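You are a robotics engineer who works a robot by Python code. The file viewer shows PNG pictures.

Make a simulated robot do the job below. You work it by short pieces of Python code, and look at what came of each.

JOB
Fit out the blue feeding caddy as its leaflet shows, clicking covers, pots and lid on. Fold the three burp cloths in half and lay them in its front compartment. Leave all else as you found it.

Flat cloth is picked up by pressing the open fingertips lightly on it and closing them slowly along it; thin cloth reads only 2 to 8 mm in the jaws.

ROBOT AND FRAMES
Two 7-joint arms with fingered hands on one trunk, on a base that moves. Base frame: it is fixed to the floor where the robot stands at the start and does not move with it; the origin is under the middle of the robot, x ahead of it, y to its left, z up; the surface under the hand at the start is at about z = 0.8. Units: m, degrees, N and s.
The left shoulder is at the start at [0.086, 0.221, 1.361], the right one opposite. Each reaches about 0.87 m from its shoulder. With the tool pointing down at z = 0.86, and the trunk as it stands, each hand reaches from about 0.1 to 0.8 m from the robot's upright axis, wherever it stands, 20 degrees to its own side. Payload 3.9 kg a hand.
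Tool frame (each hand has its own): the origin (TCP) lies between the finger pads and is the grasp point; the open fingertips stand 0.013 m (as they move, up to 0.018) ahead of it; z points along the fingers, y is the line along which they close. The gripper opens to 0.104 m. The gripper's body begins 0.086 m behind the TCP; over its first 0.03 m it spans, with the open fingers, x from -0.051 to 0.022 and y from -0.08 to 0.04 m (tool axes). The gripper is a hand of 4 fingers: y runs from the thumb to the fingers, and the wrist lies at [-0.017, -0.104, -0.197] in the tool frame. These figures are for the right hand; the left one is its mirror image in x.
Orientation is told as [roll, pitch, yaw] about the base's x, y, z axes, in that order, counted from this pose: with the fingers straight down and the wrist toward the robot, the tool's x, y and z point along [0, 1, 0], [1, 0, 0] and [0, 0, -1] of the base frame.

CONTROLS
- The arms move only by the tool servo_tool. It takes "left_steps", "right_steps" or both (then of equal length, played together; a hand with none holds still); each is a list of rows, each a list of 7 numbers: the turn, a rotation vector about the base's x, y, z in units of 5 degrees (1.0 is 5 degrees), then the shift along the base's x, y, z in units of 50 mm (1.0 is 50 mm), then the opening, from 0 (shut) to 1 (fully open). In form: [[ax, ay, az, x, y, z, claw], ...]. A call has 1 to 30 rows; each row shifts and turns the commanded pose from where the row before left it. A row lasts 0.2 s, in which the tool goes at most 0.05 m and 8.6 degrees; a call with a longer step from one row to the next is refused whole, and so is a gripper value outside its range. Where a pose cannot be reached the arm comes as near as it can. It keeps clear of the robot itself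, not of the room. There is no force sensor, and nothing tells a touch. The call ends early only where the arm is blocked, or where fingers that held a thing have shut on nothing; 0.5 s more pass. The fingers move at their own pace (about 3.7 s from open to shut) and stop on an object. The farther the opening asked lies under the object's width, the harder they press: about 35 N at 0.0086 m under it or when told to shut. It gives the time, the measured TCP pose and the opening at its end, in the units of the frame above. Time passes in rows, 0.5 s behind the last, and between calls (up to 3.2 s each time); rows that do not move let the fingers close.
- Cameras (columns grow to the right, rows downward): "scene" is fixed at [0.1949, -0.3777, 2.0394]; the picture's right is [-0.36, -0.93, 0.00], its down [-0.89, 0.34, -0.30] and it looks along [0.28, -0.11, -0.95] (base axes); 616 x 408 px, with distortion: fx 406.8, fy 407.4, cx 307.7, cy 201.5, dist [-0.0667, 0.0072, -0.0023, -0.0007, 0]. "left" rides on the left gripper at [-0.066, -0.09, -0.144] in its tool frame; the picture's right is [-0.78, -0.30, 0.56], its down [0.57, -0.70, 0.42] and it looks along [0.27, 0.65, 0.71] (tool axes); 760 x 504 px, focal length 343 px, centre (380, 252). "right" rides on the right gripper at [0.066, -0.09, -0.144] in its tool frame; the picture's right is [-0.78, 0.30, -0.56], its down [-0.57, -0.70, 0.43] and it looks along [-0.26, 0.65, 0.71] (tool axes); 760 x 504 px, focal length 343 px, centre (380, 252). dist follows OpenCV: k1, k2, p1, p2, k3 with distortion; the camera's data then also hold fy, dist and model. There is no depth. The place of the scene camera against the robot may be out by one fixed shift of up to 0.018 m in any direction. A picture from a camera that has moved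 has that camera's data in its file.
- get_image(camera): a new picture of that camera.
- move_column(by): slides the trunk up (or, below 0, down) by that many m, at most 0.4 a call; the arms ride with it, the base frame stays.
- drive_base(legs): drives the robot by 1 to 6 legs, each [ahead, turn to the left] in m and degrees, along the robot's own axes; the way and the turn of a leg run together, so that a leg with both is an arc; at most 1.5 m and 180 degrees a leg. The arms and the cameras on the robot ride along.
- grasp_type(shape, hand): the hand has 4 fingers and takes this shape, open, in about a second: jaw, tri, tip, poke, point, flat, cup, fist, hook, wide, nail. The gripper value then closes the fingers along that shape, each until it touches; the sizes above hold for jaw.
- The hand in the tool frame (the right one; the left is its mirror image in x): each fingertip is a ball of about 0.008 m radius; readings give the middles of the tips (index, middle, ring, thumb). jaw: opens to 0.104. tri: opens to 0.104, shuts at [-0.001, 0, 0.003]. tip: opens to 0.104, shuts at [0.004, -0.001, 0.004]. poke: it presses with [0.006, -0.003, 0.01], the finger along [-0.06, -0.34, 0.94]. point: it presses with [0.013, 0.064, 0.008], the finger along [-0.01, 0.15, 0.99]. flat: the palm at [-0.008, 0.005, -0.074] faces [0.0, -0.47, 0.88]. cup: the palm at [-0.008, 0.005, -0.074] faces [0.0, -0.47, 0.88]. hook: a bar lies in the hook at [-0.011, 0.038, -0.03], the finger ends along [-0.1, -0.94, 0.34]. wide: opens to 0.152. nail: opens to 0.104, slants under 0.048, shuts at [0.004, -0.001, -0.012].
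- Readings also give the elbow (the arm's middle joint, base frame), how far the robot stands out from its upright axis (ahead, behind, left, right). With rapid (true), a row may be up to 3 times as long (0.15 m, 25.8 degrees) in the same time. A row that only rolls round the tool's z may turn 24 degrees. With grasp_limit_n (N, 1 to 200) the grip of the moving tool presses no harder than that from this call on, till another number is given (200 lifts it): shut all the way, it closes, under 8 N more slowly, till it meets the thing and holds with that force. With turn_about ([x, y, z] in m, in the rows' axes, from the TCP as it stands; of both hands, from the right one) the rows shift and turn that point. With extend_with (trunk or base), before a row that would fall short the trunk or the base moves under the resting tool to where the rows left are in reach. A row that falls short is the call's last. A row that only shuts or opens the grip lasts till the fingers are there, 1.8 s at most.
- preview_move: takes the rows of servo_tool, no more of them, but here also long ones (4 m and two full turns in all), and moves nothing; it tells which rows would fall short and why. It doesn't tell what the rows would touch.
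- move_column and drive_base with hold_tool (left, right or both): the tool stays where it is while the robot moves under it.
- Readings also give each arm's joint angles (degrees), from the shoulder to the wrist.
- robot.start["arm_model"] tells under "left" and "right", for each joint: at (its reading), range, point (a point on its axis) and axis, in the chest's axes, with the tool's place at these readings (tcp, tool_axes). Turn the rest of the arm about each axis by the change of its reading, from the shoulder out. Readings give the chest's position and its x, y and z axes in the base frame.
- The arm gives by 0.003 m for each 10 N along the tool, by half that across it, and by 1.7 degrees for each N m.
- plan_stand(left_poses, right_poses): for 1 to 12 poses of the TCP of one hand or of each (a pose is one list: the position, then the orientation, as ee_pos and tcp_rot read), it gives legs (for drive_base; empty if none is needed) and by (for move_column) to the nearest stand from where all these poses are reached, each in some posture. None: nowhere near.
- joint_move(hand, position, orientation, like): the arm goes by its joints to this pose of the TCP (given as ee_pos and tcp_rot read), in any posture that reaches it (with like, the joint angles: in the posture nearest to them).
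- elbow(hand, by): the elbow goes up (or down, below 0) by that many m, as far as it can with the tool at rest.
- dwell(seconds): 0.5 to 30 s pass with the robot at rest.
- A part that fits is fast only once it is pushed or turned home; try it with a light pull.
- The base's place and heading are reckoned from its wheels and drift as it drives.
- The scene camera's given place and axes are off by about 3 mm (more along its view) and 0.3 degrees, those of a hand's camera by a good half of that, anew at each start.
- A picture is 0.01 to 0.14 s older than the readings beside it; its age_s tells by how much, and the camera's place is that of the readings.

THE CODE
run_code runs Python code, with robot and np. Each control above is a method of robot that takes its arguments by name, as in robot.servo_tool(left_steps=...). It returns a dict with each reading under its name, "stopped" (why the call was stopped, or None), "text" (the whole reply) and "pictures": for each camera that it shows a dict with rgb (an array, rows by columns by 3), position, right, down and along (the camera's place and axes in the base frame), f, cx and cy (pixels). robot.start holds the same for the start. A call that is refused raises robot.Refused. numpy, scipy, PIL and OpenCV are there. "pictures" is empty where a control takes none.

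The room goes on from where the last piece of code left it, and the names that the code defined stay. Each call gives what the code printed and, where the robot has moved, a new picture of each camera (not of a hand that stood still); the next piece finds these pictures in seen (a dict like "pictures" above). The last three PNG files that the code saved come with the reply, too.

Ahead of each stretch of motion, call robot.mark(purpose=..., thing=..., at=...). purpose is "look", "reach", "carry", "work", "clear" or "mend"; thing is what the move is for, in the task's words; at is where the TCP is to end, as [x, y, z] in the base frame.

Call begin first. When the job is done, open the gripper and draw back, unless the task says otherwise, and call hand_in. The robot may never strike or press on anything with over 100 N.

Request:
begin()

```text
The code runs in /workdir/runs/start0.
clock: 0.0
left_ee_pos: [0.604, -0.0062, 0.9533]
left_tcp_rot: [-0.2, 0.3, -0.1]
left_opening: 0.1037
left_shape: jaw
left_fingertips: [[-0.0115, 0.0587, 0.0031], [0.0115, 0.0599, 0.0039], [0.0346, 0.0604, -0.0001], [0.0007, -0.0606, 0.0012]]
left_joint angles: [52.7, 29.0, -59.2, 79.6, -152.1, 66.8, -118.3]
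left_elbow: [0.3249, 0.3011, 1.2158]
right_ee_pos: [0.3444, -0.5012, 0.9328]
right_tcp_rot: [-0.1, -0.4, 0.0]
right_opening: 0.1037
right_shape: jaw
right_fingertips: [[0.0118, 0.0596, 0.0026], [-0.0115, 0.0598, 0.004], [-0.0352, 0.0588, -0.0003], [-0.0002, -0.0604, 0.0012]]
right_joint angles: [-43.4, 48.4, 15.2, 118.5, 51.8, -40.8, -1.0]
right_elbow: [-0.0901, -0.4291, 1.217]
trunk travel left (down, up): [-0.806, 0.134]
robot x, y, heading: [0.0011, -0.0038, -0.2]
stands out: [0.68, 0.24, 0.38, 0.55]
chest position: [0.0002, -0.0001, 1.3535]
chest axes: [[1.0, 0.0, -0.0002], [0.0, 1.0, 0.0001], [0.0002, -0.0001, 1.0]]
at 0 s; pictures: scene, right, left
```

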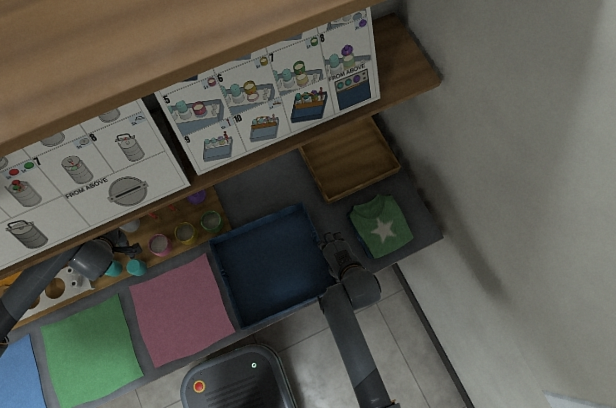

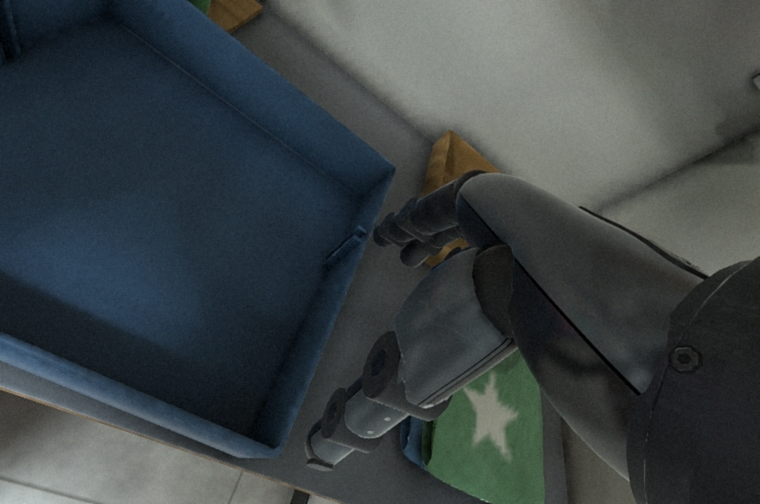

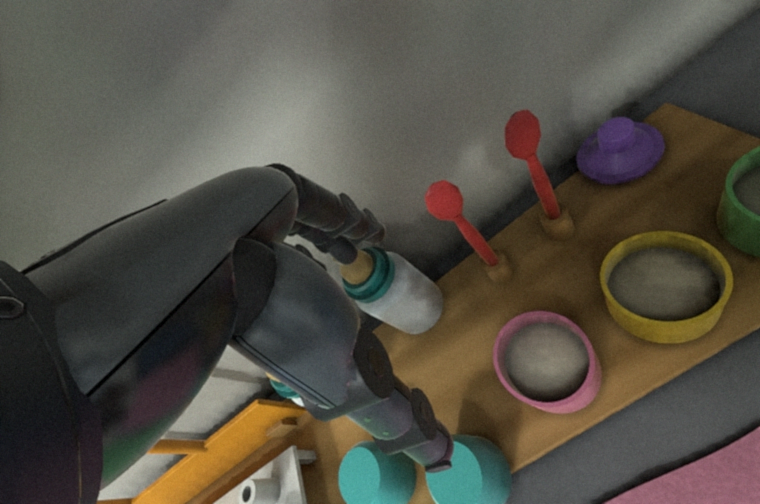

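```python
import numpy as np, cv2
from PIL import Image
print(robot.start.keys())
for k,v in robot.start['pictures'].items():
    print(k,{a:b for a,b in v.items() if a!='rgb'})
im=robot.start['pictures']['scene']['rgb']
Image.fromarray(im).resize((616*3,408*3),Image.LANCZOS).save('s0.png')
Image.fromarray(im[0:200,140:400]).resize((260*6,200*6),Image.LANCZOS).save('s1.png')
print(robot.start['arm_model'])
print([m for m in dir(robot) if not m.startswith('_')])
```

```text
dict_keys(['stopped', 'text', 'clock', 'left_ee_pos', 'left_tcp_rot', 'left_opening', 'left_shape', 'left_fingertips', 'left_joint angles', 'left_elbow', 'right_ee_pos', 'right_tcp_rot', 'right_opening', 'right_shape', 'right_fingertips', 'right_joint angles', 'right_elbow', 'trunk travel left (down, up)', 'robot x, y, heading', 'stands out', 'chest position', 'chest axes', 'pictures', 'arm_model'])
scene {'position': array([ 0.1949, -0.3777,  2.0394]), 'right': array([-0.3569, -0.9342,  0.    ]), 'down': array([-0.8912,  0.3405, -0.2996]), 'along': array([ 0.2799, -0.1069, -0.9541]), 'f': 406.8, 'cx': 307.7, 'cy': 201.5, 'fy': 407.4, 'dist': array([-0.0667,  0.0072, -0.0023, -0.0007,  0.    ]), 'model': 'radial', 'age_s': 0.065}
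right {'position': array([ 0.253 , -0.4355,  1.0755]), 'right': array([ 0.292 , -0.7749,  0.5606]), 'down': array([-0.6983, -0.5733, -0.4287]), 'along': array([ 0.6536, -0.2662, -0.7085]), 'f': 342.6, 'cx': 380.0, 'cy': 252.0, 'age_s': 0.08}
left {'position': array([ 0.514 , -0.072 ,  1.0982]), 'right': array([-0.3006, -0.7771, -0.5529]), 'down': array([-0.7027,  0.5725, -0.4225]), 'along': array([ 0.6449,  0.2615, -0.7182]), 'f': 342.6, 'cx': 380.0, 'cy': 252.0, 'age_s': 0.076}
{'left': {'at': [52.66, 29.01, -59.2, 79.64, -152.11, 66.82, -118.26], 'range': [[-66.0, 170.0], [-23.0, 147.0], [-147.0, 147.0], [2.0, 144.0], [-164.0, 164.0], [-115.0, 115.0], [-172.0, 172.0]], 'point': [[0.0698, 0.1537, 0.0001], [0.0861, 0.2208, 0.0078], [0.1536, 0.253, -0.0362], [0.3246, 0.3016, -0.1375], [0.4086, 0.2288, -0.1584], [0.5002, 0.0117, -0.203], [0.5331, 0.0115, -0.2471]], 'axis': [[0.0, -0.9554, -0.2954], [0.6064, -0.2349, 0.7597], [-0.7783, -0.371, 0.5065], [-0.4374, -0.2584, -0.8613], [-0.5831, 0.8107, 0.0529], [0.7069, 0.4742, 0.5249], [-0.5976, 0.0033, 0.8018]], 'slides': [False, False, False, False, False, False, False], 'tcp': [0.6036, -0.0058, -0.4], 'tool_axes': [[0.0014, 1.0, -0.0031], [1.0, -0.0014, -0.0053], [-0.0053, -0.0031, -1.0]]}, 'right': {'at': [-43.39, 48.37, 15.24, 118.48, 51.79, -40.76, -1.03], 'range': [[-66.0, 170.0], [-23.0, 147.0], [-147.0, 147.0], [2.0, 144.0], [-164.0, 164.0], [-115.0, 115.0], [-172.0, 172.0]], 'point': [[0.0698, -0.1534, 0.0001], [0.0557, -0.2212, 0.0055], [0.0047, -0.2801, -0.0328], [-0.0906, -0.4288, -0.1361], [0.0121, -0.4532, -0.1767], [0.2381, -0.5175, -0.2247], [0.2715, -0.5176, -0.2683]], 'axis': [[0.0, -0.9553, 0.2956], [-0.7268, 0.2031, 0.6561], [-0.5876, -0.6784, -0.4409], [0.152, -0.6278, 0.7634], [0.9788, -0.0118, -0.2046],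 [-0.014, -0.9999, -0.0093], [0.6079, -0.0011, -0.794]], 'slides': [False, False, False, False, False, False, False], 'tcp': [0.344, -0.501, -0.4204], 'tool_axes': [[-0.0002, 1.0, -0.0016], [1.0, 0.0002, 0.0076], [0.0076, -0.0016, -1.0]]}}
['Refused', 'start']
at 0 s; pictures: s0.png, s1.png
```

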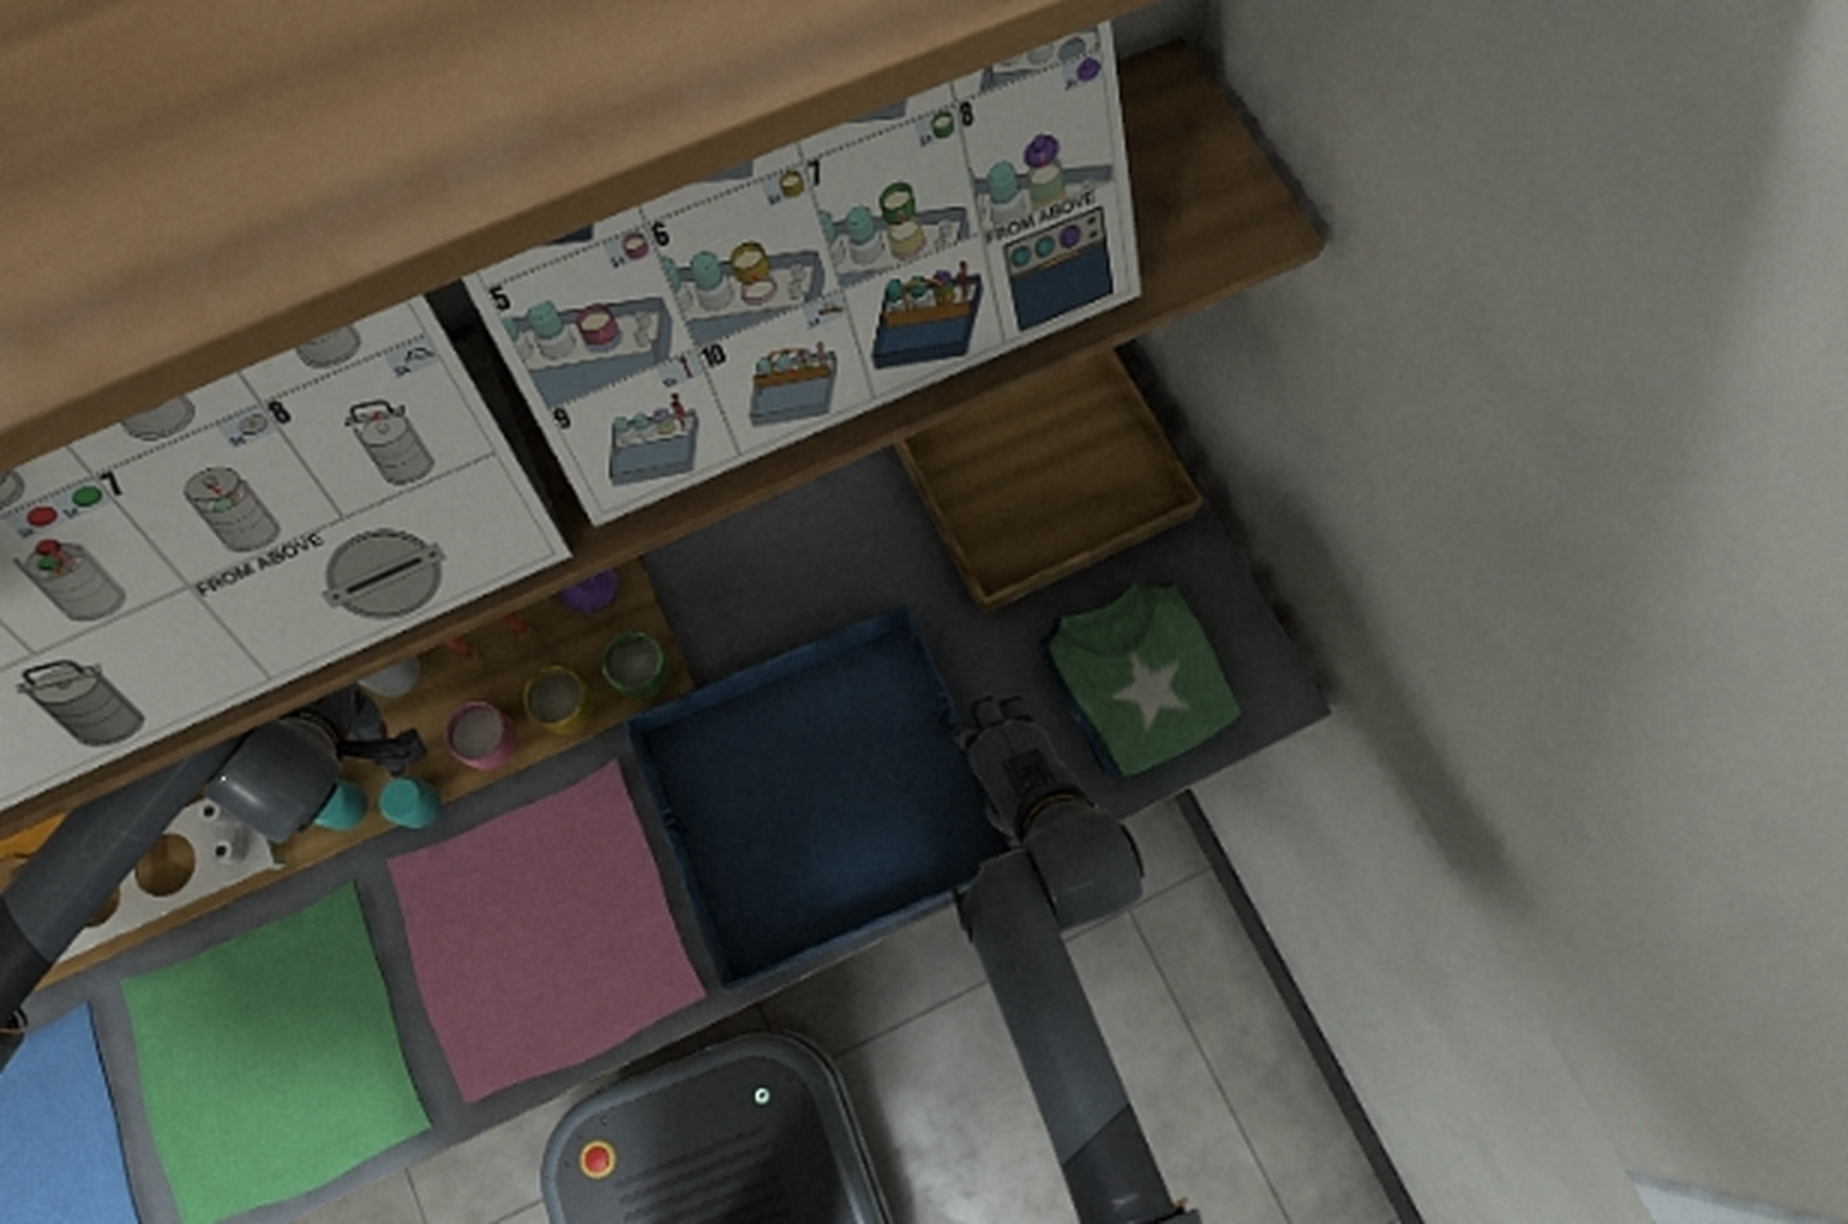

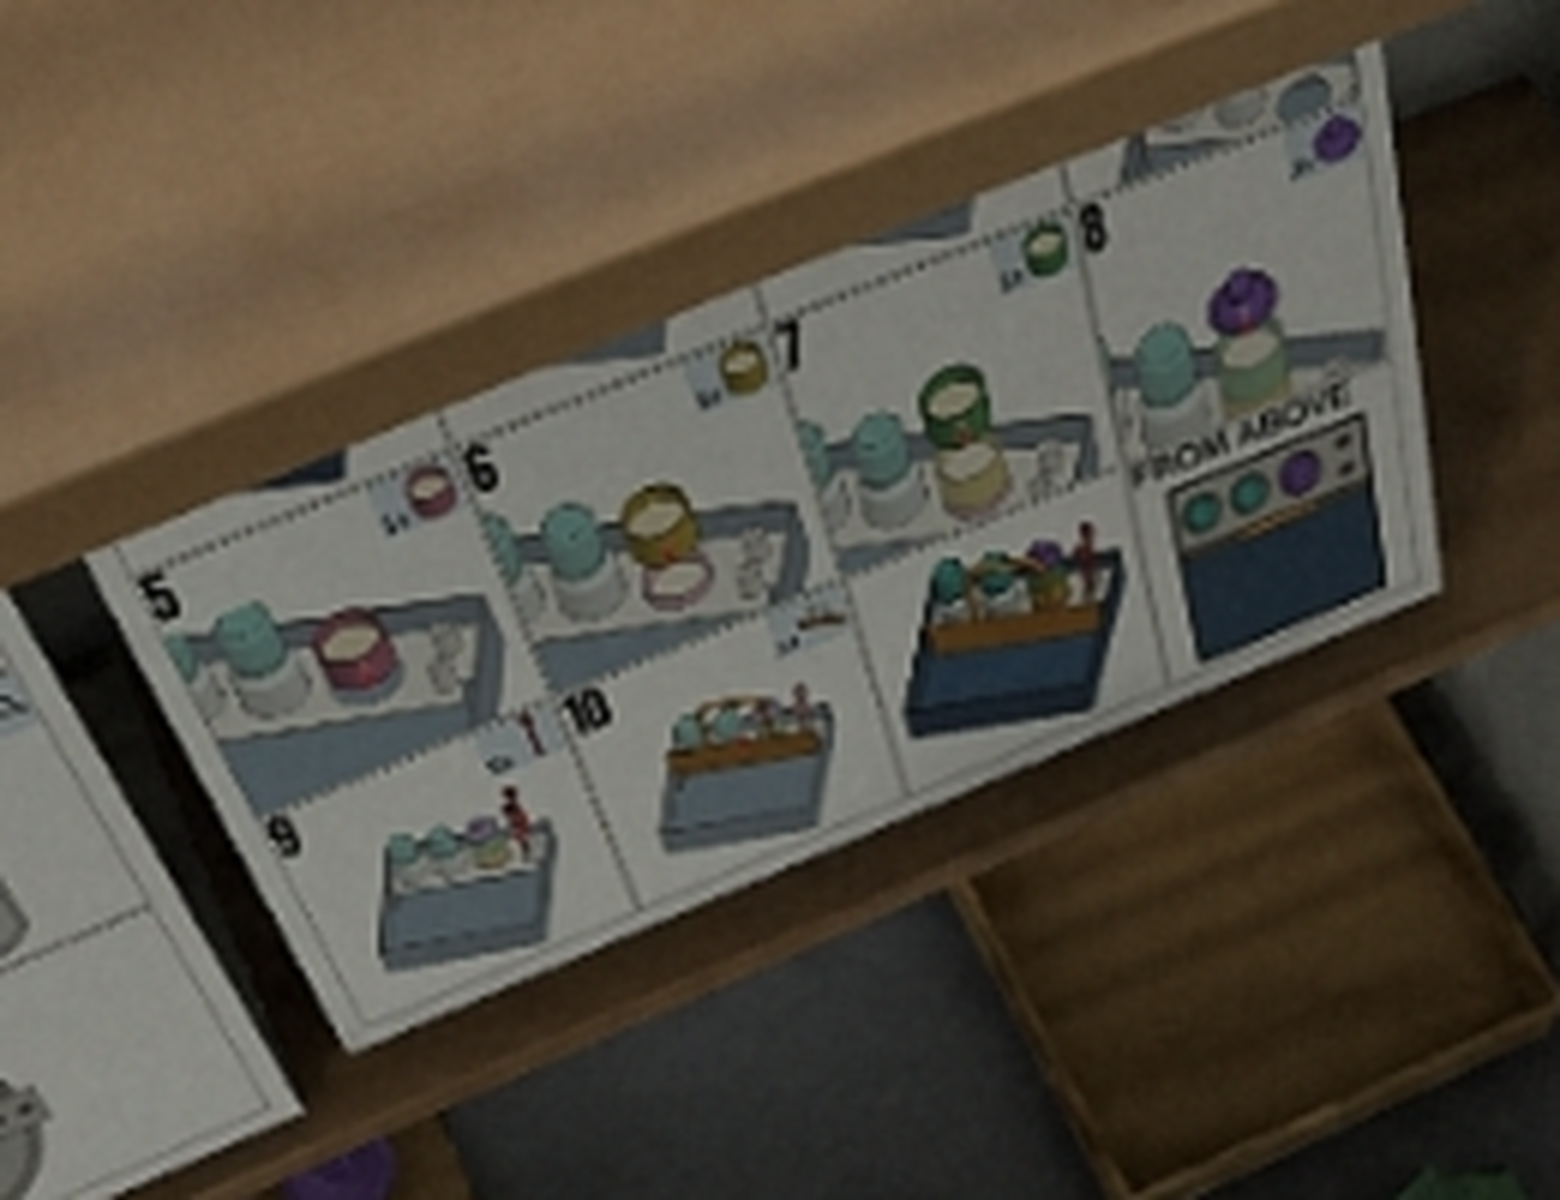

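```python
from scipy.spatial.transform import Rotation as Rot
np.set_printoptions(precision=4,suppress=True,linewidth=160)
def grab(cam,n=1):
    ps=[robot.get_image(camera=cam)['pictures'][cam] for _ in range(n)]
    p=dict(ps[-1]); p['rgb']=np.clip(np.mean([q['rgb'].astype(float) for q in ps],0),0,255).astype(np.uint8)
    return p
def Kof(p): return np.array([[p['f'],0,p['cx']],[0,p.get('fy',p['f']),p['cy']],[0,0,1.]])
def Rof(p): return np.array([p['right'],p['down'],p['along']])
def ray(p,u,v):
    d=np.array(p.get('dist',np.zeros(5)),float)
    x=cv2.undistortPoints(np.array([[[u,v]]],float),Kof(p),d)[0,0]
    r=Rof(p).T@np.array([x[0],x[1],1]); return r/np.linalg.norm(r)
def onz(p,u,v,z):
    r=ray(p,u,v); o=np.array(p['position']); return o+r*(z-o[2])/r[2]
def proj(p,P):
    P=np.atleast_2d(np.array(P,float)); c=(P-p['position'])@Rof(p).T
    x=c[:,0]/c[:,2]; y=c[:,1]/c[:,2]
    d=np.array(p.get('dist',np.zeros(5)),float); r2=x*x+y*y
    k=1+d[0]*r2+d[1]*r2*r2+d[4]*r2**3
    xd=x*k+2*d[2]*x*y+d[3]*(r2+2*x*x); yd=y*k+d[2]*(r2+2*y*y)+2*d[3]*x*y
    return np.stack([p['f']*xd+p['cx'],p.get('fy',p['f'])*yd+p['cy']],1)
def tri(*obs):
    A=np.zeros((3,3));b=np.zeros(3)
    for p,u,v in obs:
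        r=ray(p,u,v);M=np.eye(3)-np.outer(r,r);A+=M;b+=M@p['position']
    X=np.linalg.solve(A,b)
    return X,[float(np.round(np.linalg.norm(np.cross(X-p['position'],ray(p,u,v))),4)) for p,u,v in obs]
def gam(im,g=0.7): return (255*(im/255.)**g).astype(np.uint8)
def crop(p,u0,v0,u1,v1,s,name,g=0.75,grid=20,pts=None):
    im=gam(p['rgb'],g)[v0:v1,u0:u1]
    im=cv2.resize(im,None,fx=s,fy=s,interpolation=cv2.INTER_CUBIC)
    if grid:
        for u in range((u0//grid+1)*grid,u1,grid):
            x=int((u-u0+.5)*s); cv2.line(im,(x,0),(x,8),(255,255,0),1); cv2.putText(im,str(u),(x-12,22),0,.4,(255,255,0),1)
        for v in range((v0//grid+1)*grid,v1,grid):
            y=int((v-v0+.5)*s); cv2.line(im,(0,y),(8,y),(255,255,0),1); cv2.putText(im,str(v),(10,y+4),0,.4,(255,255,0),1)
    if pts is not None:
        for q in proj(p,pts):
            cv2.circle(im,(int((q[0]-u0+.5)*s),int((q[1]-v0+.5)*s)),1,(255,0,0),-1)
    Image.fromarray(im).save(name)
def ortho(p,z,x0,x1,y0,y1,res,name=None,g=0.7,step=0.05):
    xs=np.arange(x1,x0,-res); ys=np.arange(y1,y0,-res)
    Y,X=np.meshgrid(ys,xs); P=np.stack([X.ravel(),Y.ravel(),np.full(X.size,z)],1)
    uv=proj(p,P).astype(np.float32)
    uv[((P-p['position'])@p['along'])<0.01]=-10
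    im=cv2.remap(gam(p['rgb'],g),uv[:,0].reshape(X.shape),uv[:,1].reshape(X.shape),cv2.INTER_CUBIC)
    if step:
      for x in np.arange(np.ceil(x0/step)*step,x1,step):
        for y in np.arange(np.ceil(y0/step)*step,y1,step):
            cv2.drawMarker(im,(int(round((y1-y)/res)),int(round((x1-x)/res))),(255,255,0),0,5,1)
        cv2.putText(im,'%.2f'%x,(2,int((x1-x)/res)+4),0,.4,(255,255,0),1)
      for y in np.arange(np.ceil(y0/step)*step,y1,step):
        cv2.putText(im,'%.2f'%y,(int((y1-y)/res)-16,12),0,.4,(255,255,0),1)
    if name: Image.fromarray(im).save(name)
    return im
S0=grab('scene',8); L0=grab('left',4); R0=grab('right',4)
ortho(S0,0.8,0.1,0.95,-0.85,0.6,0.0008,'a.png')
crop(L0,0,0,760,504,2,'b.png',grid=50)
crop(R0,0,0,760,504,2,'c.png',grid=50)
```

```text
at 0 s; pictures: a.png, b.png, c.png
```

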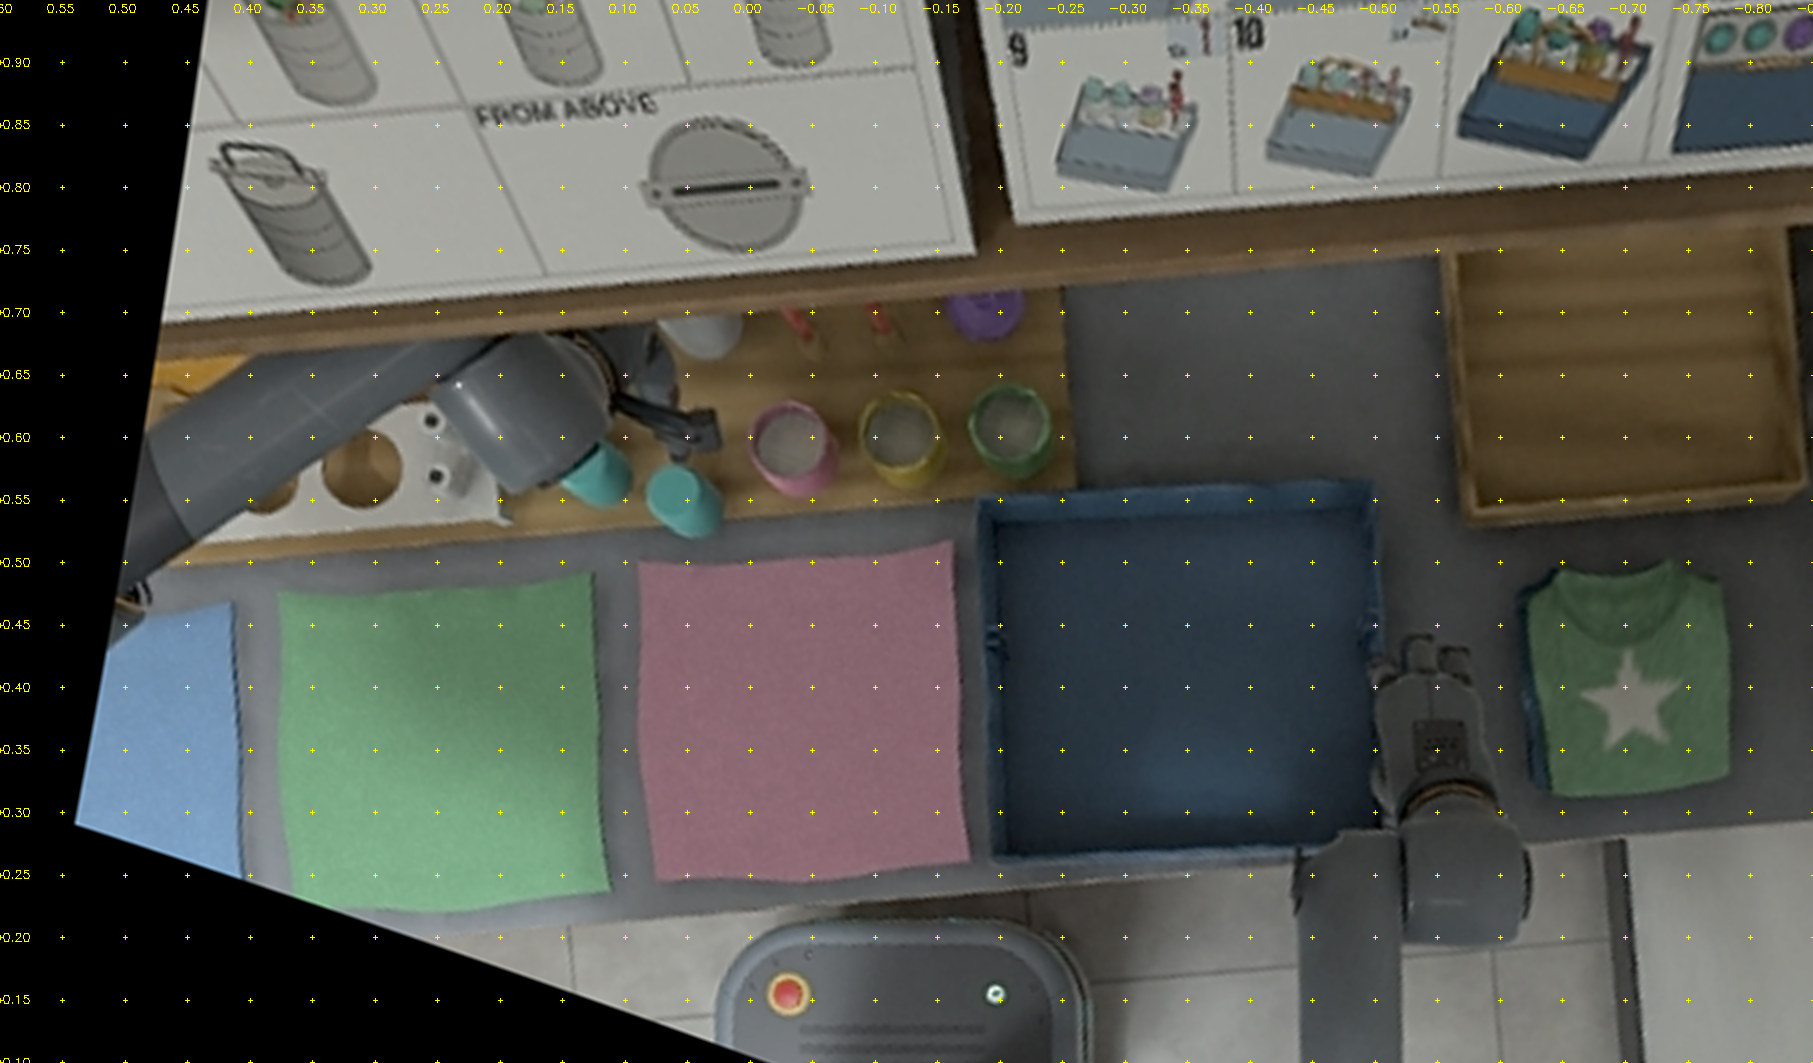

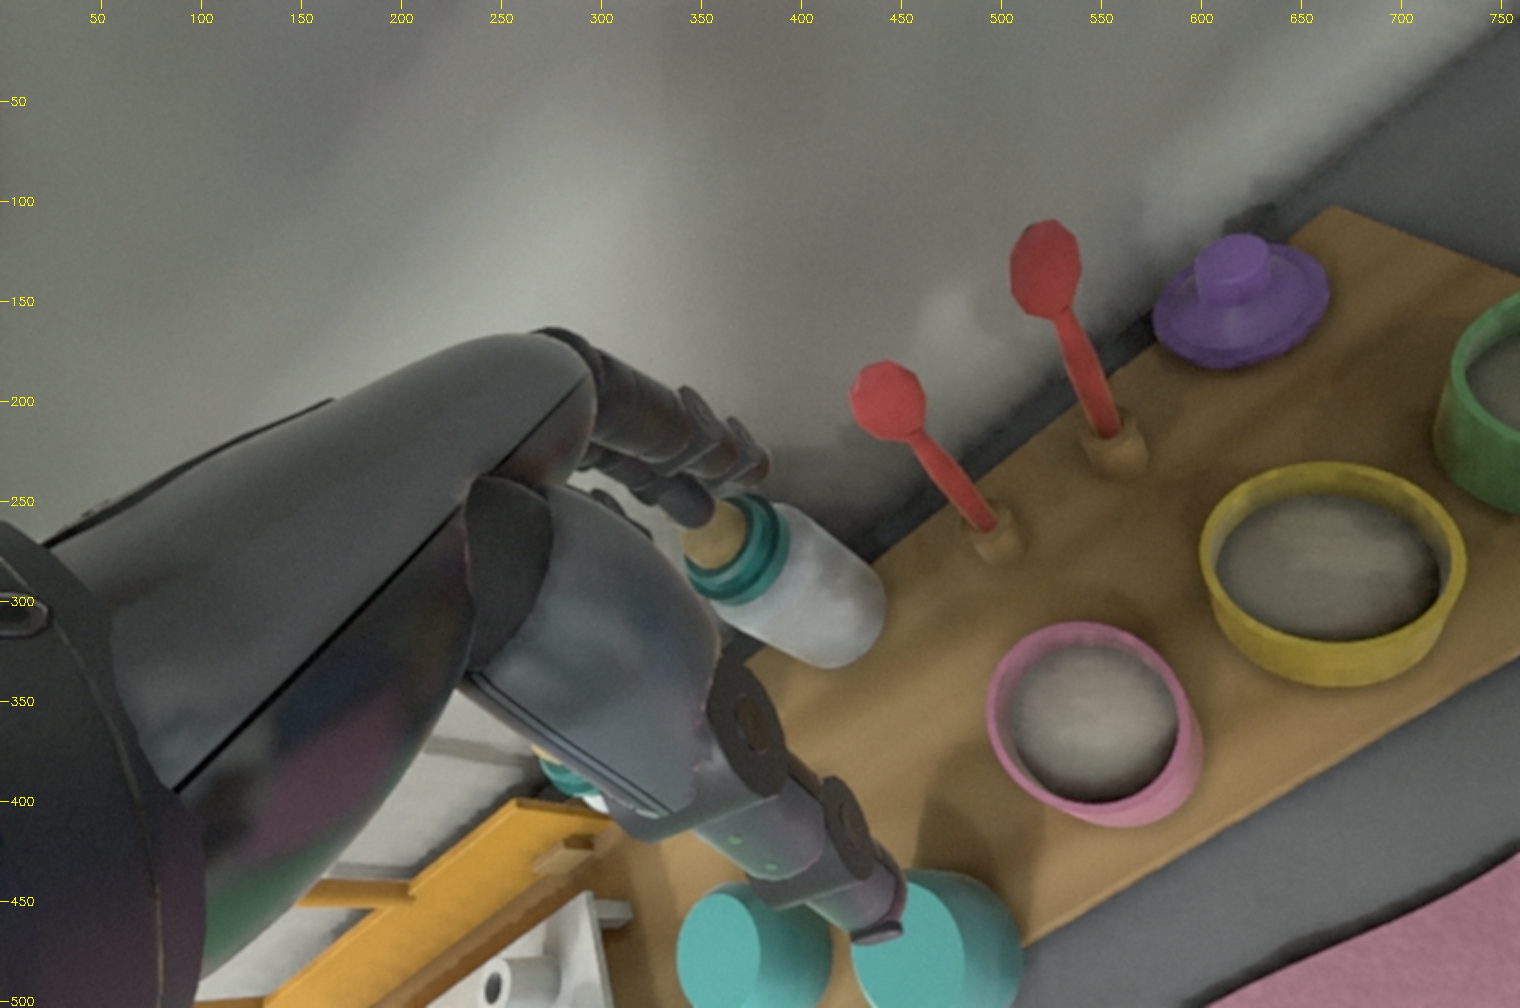

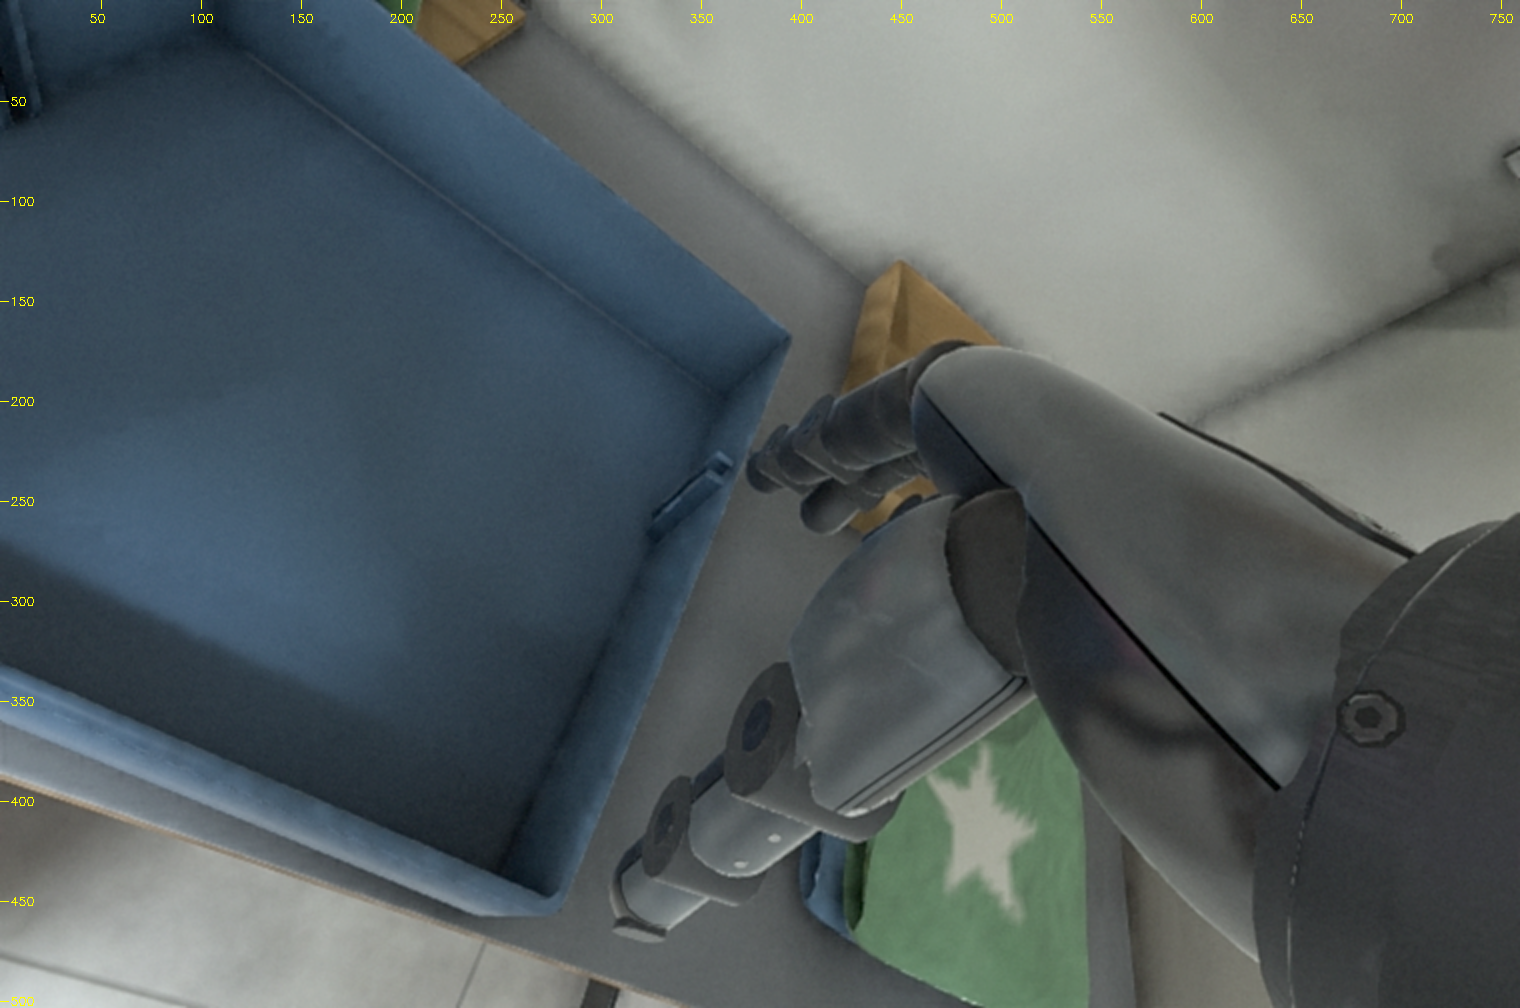

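```python
print('wall R',onz(R0,280,20,0.8),onz(R0,420,132,0.8))
print('wall L',onz(L0,740,25,0.8),onz(L0,560,178,0.8))
print('front edge', onz(R0,5,389,.8),onz(R0,340,499,.8), onz(S0,443,237,.8), onz(S0,100,402,.8))
for z in (1.15,1.2,1.25,1.3,1.35):
    print(z,onz(S0,395,13,z),onz(S0,441,80,z),onz(S0,198,174,z),onz(S0,380,98,z),onz(S0,50,245,z))
print('pink corner',tri((S0,206,254),(L0,760,425)))
print('caddy BR',tri((S0,301.5,202.5),(R0,395,169)))
print('lid',tri((S0,196,196),(L0,620,152)))
print('yellow rim',tri((S0,184.5,232),(L0,665,280)))
print('pink rim',tri((S0,158,243.5),(L0,545,360)))
print('cover top',tri((S0,133,266.5),(L0,453,478)))
crop(S0,0,180,260,408,6,'a.png')
crop(S0,190,170,400,350,7,'b.png',g=0.55)
```

```text
wall R [ 0.746  -0.2706  0.8   ] [ 0.7741 -0.5226  0.8   ]
wall L [ 0.7465 -0.3454  0.8   ] [ 0.7216 -0.1599  0.8   ]
front edge [ 0.2631 -0.3704  0.8   ] [ 0.2825 -0.5853  0.8   ] [ 0.2979 -0.8712  0.8   ] [0.2092 0.2508 0.8   ]
1.15 [ 0.8731 -0.8921  1.15  ] [ 0.6378 -0.9127  1.15  ] [ 0.6109 -0.2605  1.15  ] [ 0.6444 -0.7434  1.15  ] [0.5674 0.1078 1.15  ]
1.2 [ 0.835  -0.8632  1.2   ] [ 0.6129 -0.8826  1.2   ] [ 0.5875 -0.2671  1.2   ] [ 0.6191 -0.7228  1.2   ] [0.5464 0.0805 1.2   ]
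1.25 [ 0.7969 -0.8343  1.25  ] [ 0.588  -0.8525  1.25  ] [ 0.5642 -0.2737  1.25  ] [ 0.5939 -0.7022  1.25  ] [0.5255 0.0532 1.25  ]
1.3 [ 0.7587 -0.8054  1.3   ] [ 0.5631 -0.8225  1.3   ] [ 0.5408 -0.2803  1.3   ] [ 0.5686 -0.6817  1.3   ] [0.5046 0.0259 1.3   ]
1.35 [ 0.7206 -0.7765  1.35  ] [ 0.5382 -0.7924  1.35  ] [ 0.5174 -0.2868  1.35  ] [ 0.5433 -0.6611  1.35  ] [ 0.4836 -0.0014  1.35  ]
pink corner (array([ 0.5137, -0.1484,  0.7555]), [0.0117, 0.0117])
caddy BR (array([ 0.5397, -0.4902,  0.8765]), [0.0006, 0.0006])
lid (array([ 0.6883, -0.1929,  0.8337]), [0.0019, 0.0019])
yellow rim (array([ 0.5774, -0.1348,  0.8737]), [0.0009, 0.0009])
pink rim (array([ 0.5622, -0.0604,  0.9056]), [0.0002, 0.0002])
cover top (array([0.544 , 0.047 , 0.8285]), [0.0043, 0.0043])
at 0 s; pictures: a.png, b.png
```

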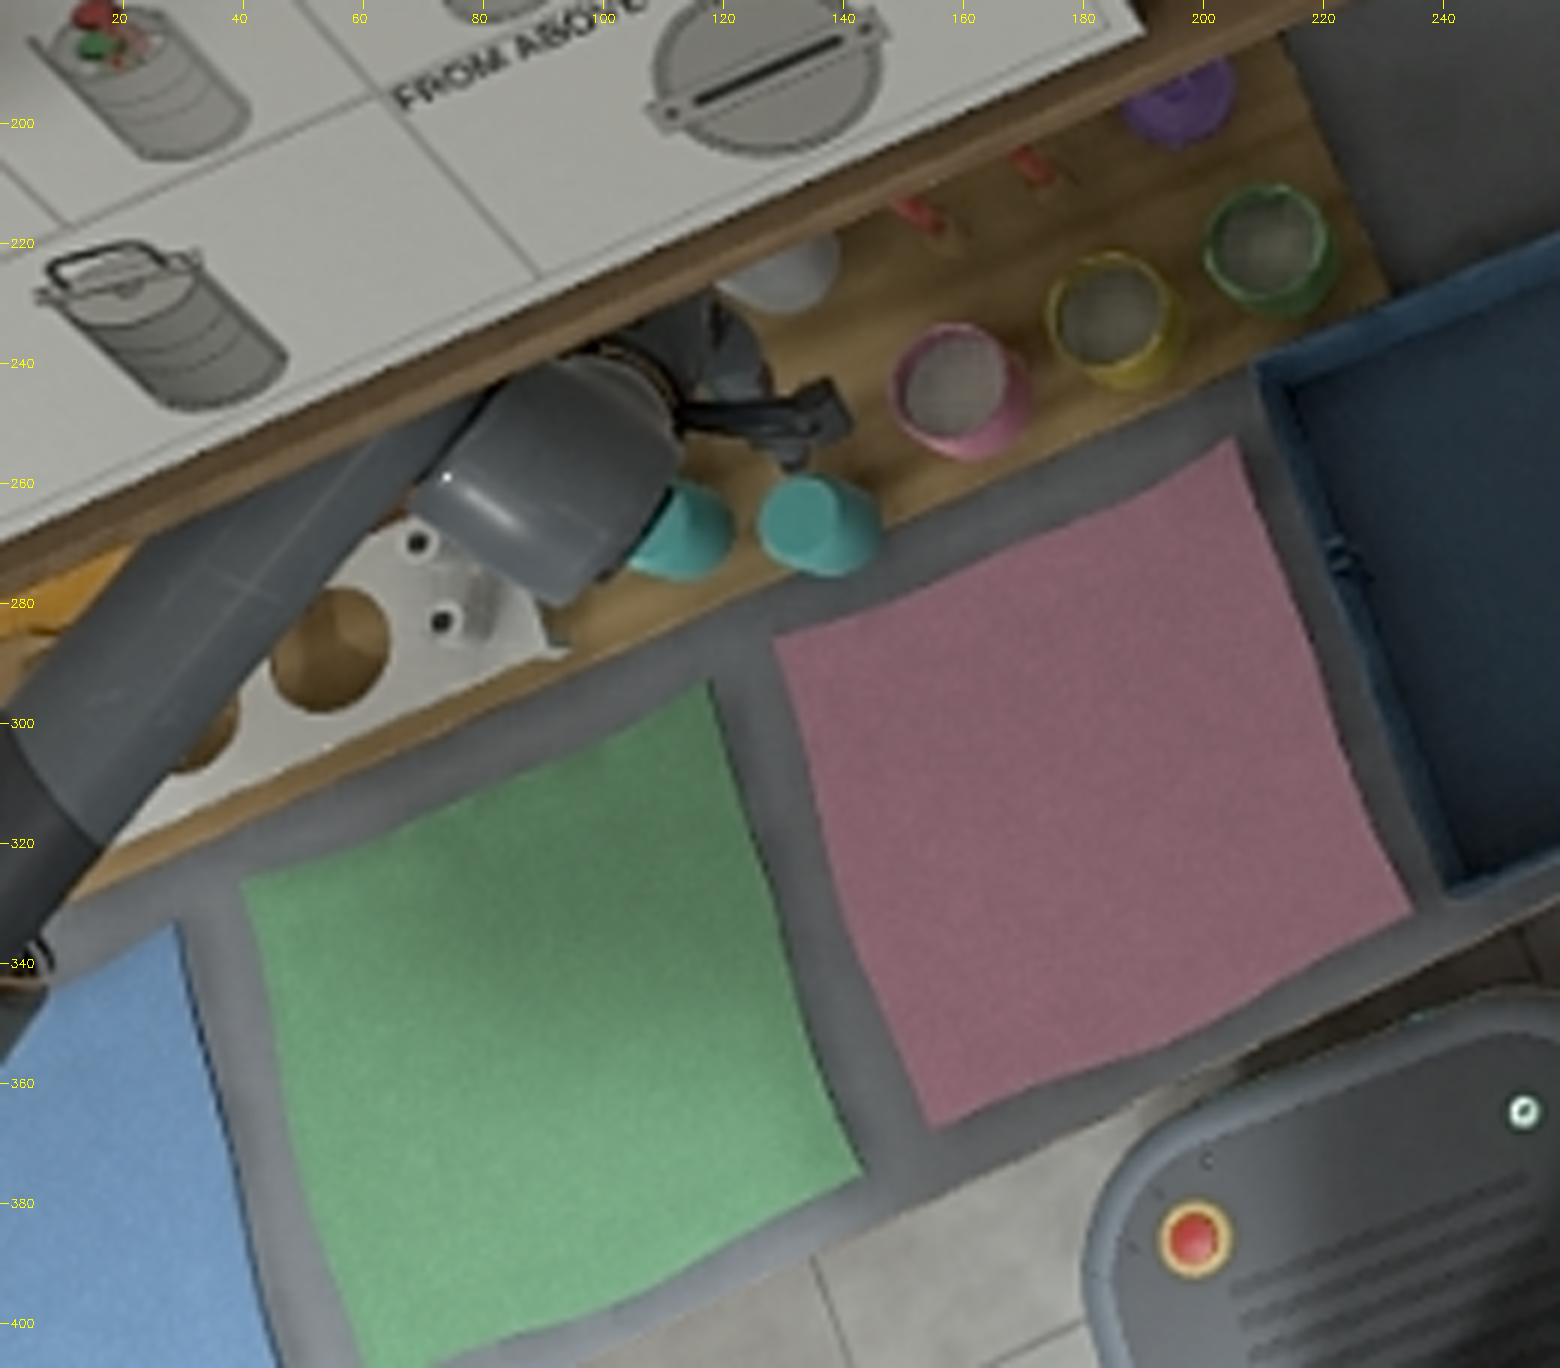

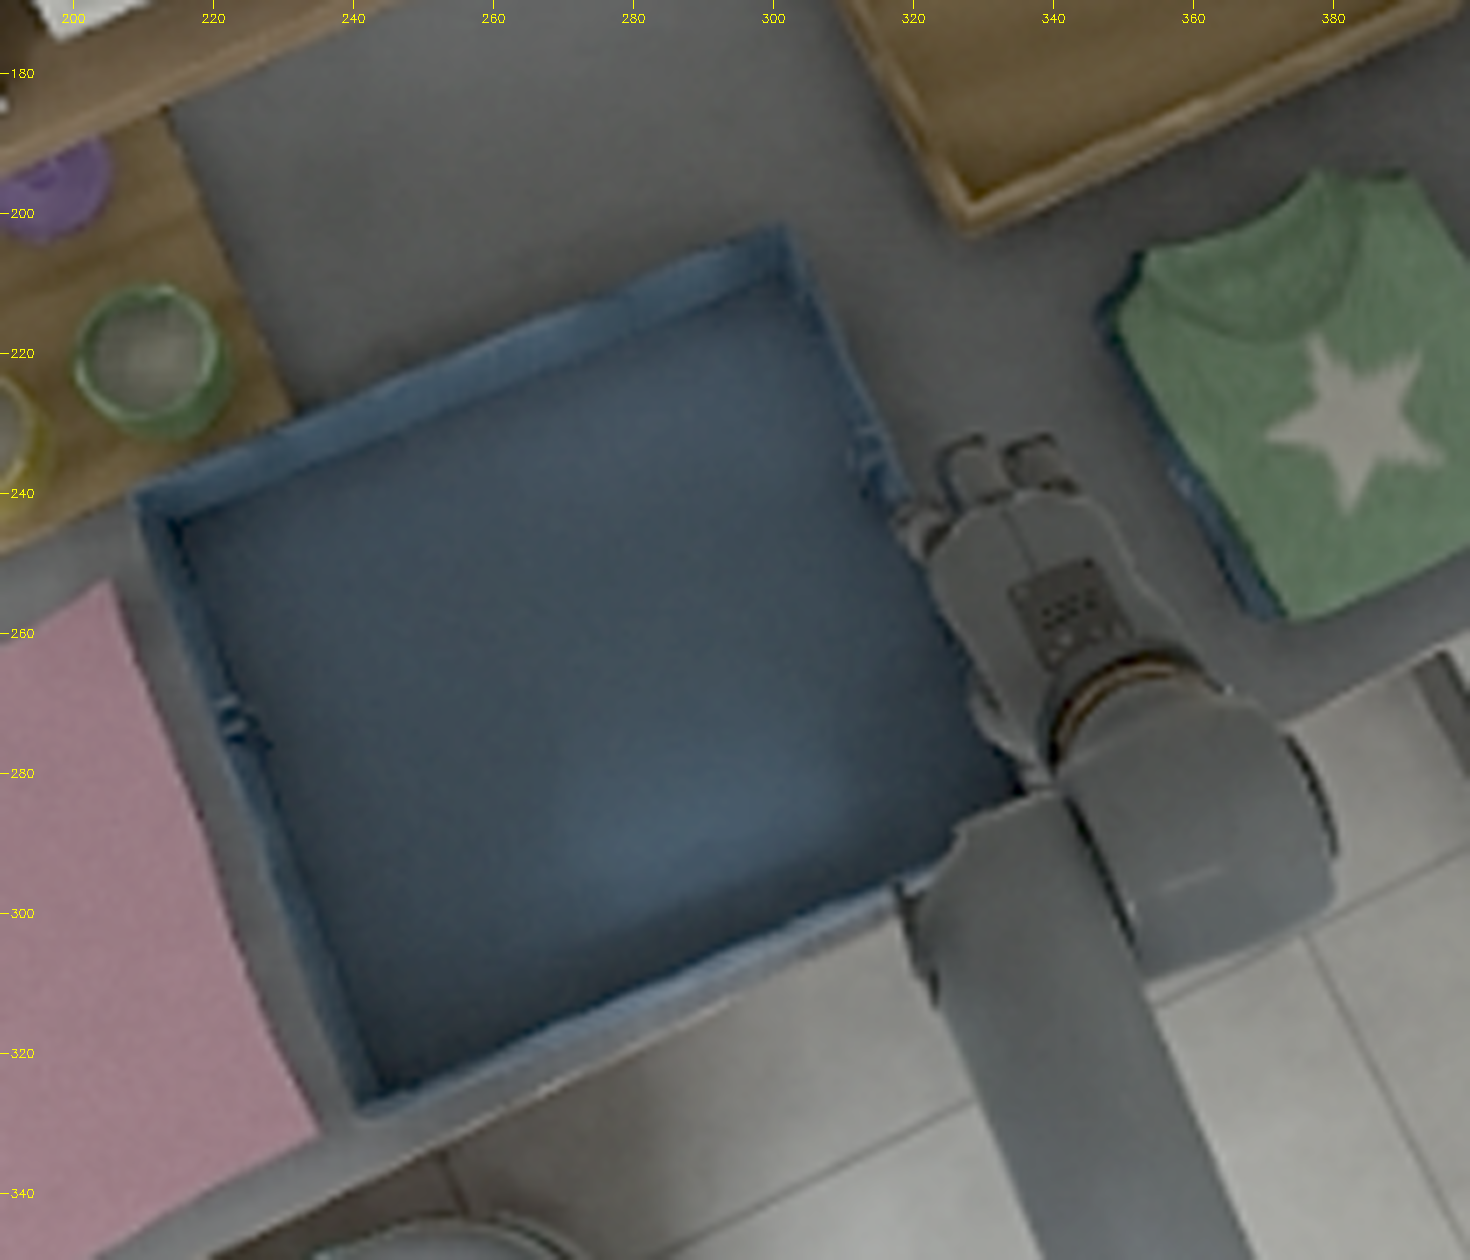

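```python
RB=np.array([[0,1,0],[1,0,0],[0,0,-1.]]).T
def RM(rpy): return Rot.from_euler('xyz',rpy,degrees=True).as_matrix()@RB
def RPY(R): return Rot.from_matrix(R@RB.T).as_euler('xyz',degrees=True)
def Rax(ax,deg): 
    ax=np.array(ax,float); return Rot.from_rotvec(ax/np.linalg.norm(ax)*np.radians(deg)).as_matrix()
ST=dict(robot.start)
CMD={h:[np.array(ST[h+'_ee_pos']),RM(ST[h+'_tcp_rot']),1.0] for h in('left','right')}
def meas(h): return np.array(ST[h+'_ee_pos']),RM(ST[h+'_tcp_rot'])
CAMT={}
for h,p in (('left',L0),('right',R0)):
    P,R=meas(h); CAMT[h]=(R.T@(p['position']-P),Rof(p)@R); print(h,CAMT[h])
def vcam(h,P,R):
    t,A=CAMT[h]; M=A@R.T
    return dict(position=np.array(P)+R@t,right=M[0],down=M[1],along=M[2],f=342.6,cx=380.,cy=252.)
def asR(r): 
    r=np.array(r,float); return r if r.shape==(3,3) else RM(r)
def mkrows(h,wps,v=0.04,w=7.5,start=None):
    # wps: list of (pos,rot,open[,nrows]) ; None keeps the value
    P,R,o=start if start else CMD[h]; rows=[]
    for wp in wps:
        P1=P if wp[0] is None else np.array(wp[0],float); R1=R if wp[1] is None else asR(wp[1]); o1=o if wp[2] is None else wp[2]
        rv=Rot.from_matrix(R1@R.T).as_rotvec(degrees=True); d=P1-P
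        n=max(1,int(np.ceil(np.linalg.norm(d)/v-1e-6)),int(np.ceil(np.linalg.norm(rv)/w-1e-6)))
        if len(wp)>3: n=max(wp[3],int(np.ceil(np.linalg.norm(d)/0.049)),int(np.ceil(np.linalg.norm(rv)/8.5)))
        for i in range(n): rows.append([*map(float,rv/n/5),*map(float,d/n/0.05),float(o1)])
        P,R,o=P1,R1,o1
    return rows,[P,R,o]
def show(r,hs=('left','right')):
    for h in hs:
        P,R=meas(h)
        print(h,'pos',P,'rot',r[h+'_tcp_rot'],'open',r[h+'_opening'],'err',np.round((P-CMD[h][0])*1000,1),'angerr',np.round(Rot.from_matrix(R@CMD[h][1].T).as_rotvec(degrees=True),1),'\n   q',r[h+'_joint angles'],'elb',r[h+'_elbow'])
    print('  stopped',r['stopped'],'t',r['clock'],'chest',r['chest position'],'base',r['robot x, y, heading'])
def upd(r):
    ST.update({k:v for k,v in r.items() if k!='pictures'}); return r
def sync(h):
    P,R=meas(h); CMD[h][0]=P; CMD[h][1]=R
def go(h,wps,v=0.04,w=7.5,quiet=False,**kw):
    rows,end=mkrows(h,wps,v,w)
    for i in range(0,len(rows),30):
        r=upd(robot.servo_tool(**{h+'_steps':rows[i:i+30]},**kw))
        if r['stopped']: break
    CMD[h]=end
    if not quiet or r['stopped']: show(r,(h,))
    if r['stopped']: print(r['text']); sync(h)
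    return r
def go2(lw,rw,v=0.04,w=7.5,**kw):
    a,ea=mkrows('left',lw,v,w); b,eb=mkrows('right',rw,v,w)
    n=max(len(a),len(b)); a+= [[0]*6+[ea[2]]]*(n-len(a)); b+=[[0]*6+[eb[2]]]*(n-len(b))
    for i in range(0,n,30):
        r=upd(robot.servo_tool(left_steps=a[i:i+30],right_steps=b[i:i+30],**kw))
        if r['stopped']: break
    CMD['left']=ea;CMD['right']=eb; show(r)
    if r['stopped']: print(r['text']); sync('left'); sync('right')
    return r
def prev(h,wps,start=None):
    rows,_=mkrows(h,wps,v=10,w=170)
    r=robot.preview_move(**{h+'_steps':rows}); print(r['text']); return r
for z in (1.4,1.45,1.5,1.55): print(onz(S0,370,7,z))
LF=np.array([[0.564,-0.274,1.25],[0.594,-0.702,1.25],[0.70,-0.69,1.53],[0.67,-0.265,1.53]])
for P,rpy in (([0.42,-0.60,1.17],[0,-48,10]),([0.42,-0.60,1.25],[0,-40,10]),([0.42,-0.58,1.2],[0,-45,15])):
    c=vcam('right',P,RM(rpy)); print(c['position'],proj(c,LF).round().tolist())
prev('right',[([0.42,-0.60,1.25],[0,-40,10],1)])
```

```text
left (array([-0.0665, -0.0906, -0.1442]), array([[-0.7757, -0.2963,  0.5572],
       [ 0.5728, -0.7015,  0.4242],
       [ 0.2651,  0.6482,  0.7139]]))
right (array([ 0.0654, -0.0904, -0.1434]), array([[-0.7759,  0.2959, -0.5572],
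       [-0.5726, -0.7013,  0.4248],
       [-0.265 ,  0.6486,  0.7135]]))
[ 0.713  -0.7073  1.4   ]
[ 0.6725 -0.6815  1.45  ]
[ 0.632  -0.6557  1.5   ]
[ 0.5915 -0.63    1.55  ]
[ 0.2441 -0.5646  1.1988] [[113.0, -18.0], [487.0, 273.0], [572.0, 93.0], [314.0, -149.0]]
[ 0.2496 -0.5636  1.3018] [[74.0, 31.0], [455.0, 318.0], [575.0, 114.0], [292.0, -158.0]]
[ 0.2433 -0.5596  1.2375] [[150.0, 41.0], [506.0, 312.0], [604.0, 119.0], [339.0, -105.0]]
every row is in reach
right fingertips at the last pose, as now bent (base frame): [[0.464, -0.58, 1.286], [0.469, -0.602, 1.286], [0.47, -0.627, 1.288], [0.375, -0.608, 1.211]]
at 0 s; pictures: scene
```

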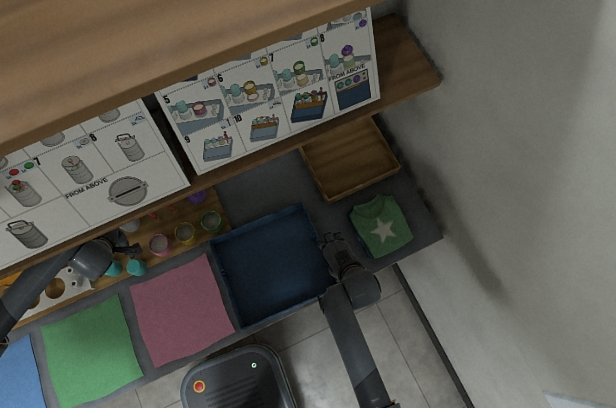

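```python
LF=np.array([[0.61,-0.272,1.32],[0.64,-0.70,1.32],[0.735,-0.69,1.50],[0.705,-0.265,1.50],[0.67,-0.5,1.4]])
poly=np.array([(370,230),(470,170),(760,260),(760,504),(305,504),(305,440),(395,310)],np.float32)
res=[]
for z in (1.15,1.2,1.25,1.3):
  for y in (-0.45,-0.5,-0.55,-0.6,-0.65):
    for x in (0.36,0.40,0.44):
      for pt in range(-80,-30,5):
        for yw in range(-30,35,10):
          for rl in (-20,-10,0,10,20):
            c=vcam('right',[x,y,z],RM([rl,pt,yw])); uv=proj(c,LF)
            m=min(uv[:,0].min(),760-uv[:,0].max(),uv[:,1].min(),504-uv[:,1].max(),*[-cv2.pointPolygonTest(poly,tuple(map(float,q)),True) for q in uv])
            if m>15: res.append((round(cv2.contourArea(uv[:4].astype(np.float32))),round(m),x,y,z,rl,pt,yw))
res.sort(reverse=True); print(len(res)); 
for z in (1.15,1.2,1.25,1.3): print(*[r for r in res if r[4]==z][:6],sep='\n')
```

```text
21
(41808, 18, 0.44, -0.5, 1.15, 20, -50, 20)
(40179, 25, 0.44, -0.55, 1.15, 20, -50, 30)
(37770, 15, 0.36, -0.6, 1.15, 20, -40, 30)
(37235, 17, 0.44, -0.55, 1.15, 20, -50, 20)
(36979, 19, 0.36, -0.55, 1.15, 20, -45, 30)
(35707, 28, 0.4, -0.6, 1.15, 20, -45, 30)
(28197, 19, 0.36, -0.65, 1.2, 0, -75, 0)
(34108, 22, 0.36, -0.5, 1.25, -10, -80, -10)
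(32972, 18, 0.36, -0.55, 1.25, -10, -80, 0)
(32952, 28, 0.36, -0.5, 1.25, -20, -80, 0)
(31941, 18, 0.36, -0.55, 1.25, -20, -80, 10)
at 0 s; pictures: none, as the robot has not moved
```

```python
T=[0.42,-0.57,1.15]
prev('right',[(T,[20,-48,27],1)])
robot.mark(purpose='look',thing='leaflet',at=T)
go('right',[(T,[20,-48,27],1)],v=0.035,w=7)
R1=grab('right',8)
crop(R1,0,0,760,504,2,'a.png',grid=50)
```

```text
every row is in reach
right fingertips at the last pose, as now bent (base frame): [[0.448, -0.541, 1.195], [0.465, -0.557, 1.19], [0.478, -0.577, 1.186], [0.384, -0.588, 1.105]]
right pos [ 0.4193 -0.5694  1.1501] rot [19.9, -47.9, 27.2] open 0.1037 err [-0.7  0.6  0.1] angerr [-0.1  0.1  0.1] 
   q [-10.4, 54.0, 44.0, 70.3, 131.8, -89.0, -64.4] elb [0.0482, -0.4689, 1.2011]
  stopped None t 2.5 chest [-0.0003, 0.0002, 1.3535] base [0.0011, -0.0038, -0.2]
at 2 s; pictures: scene, right, a.png
```

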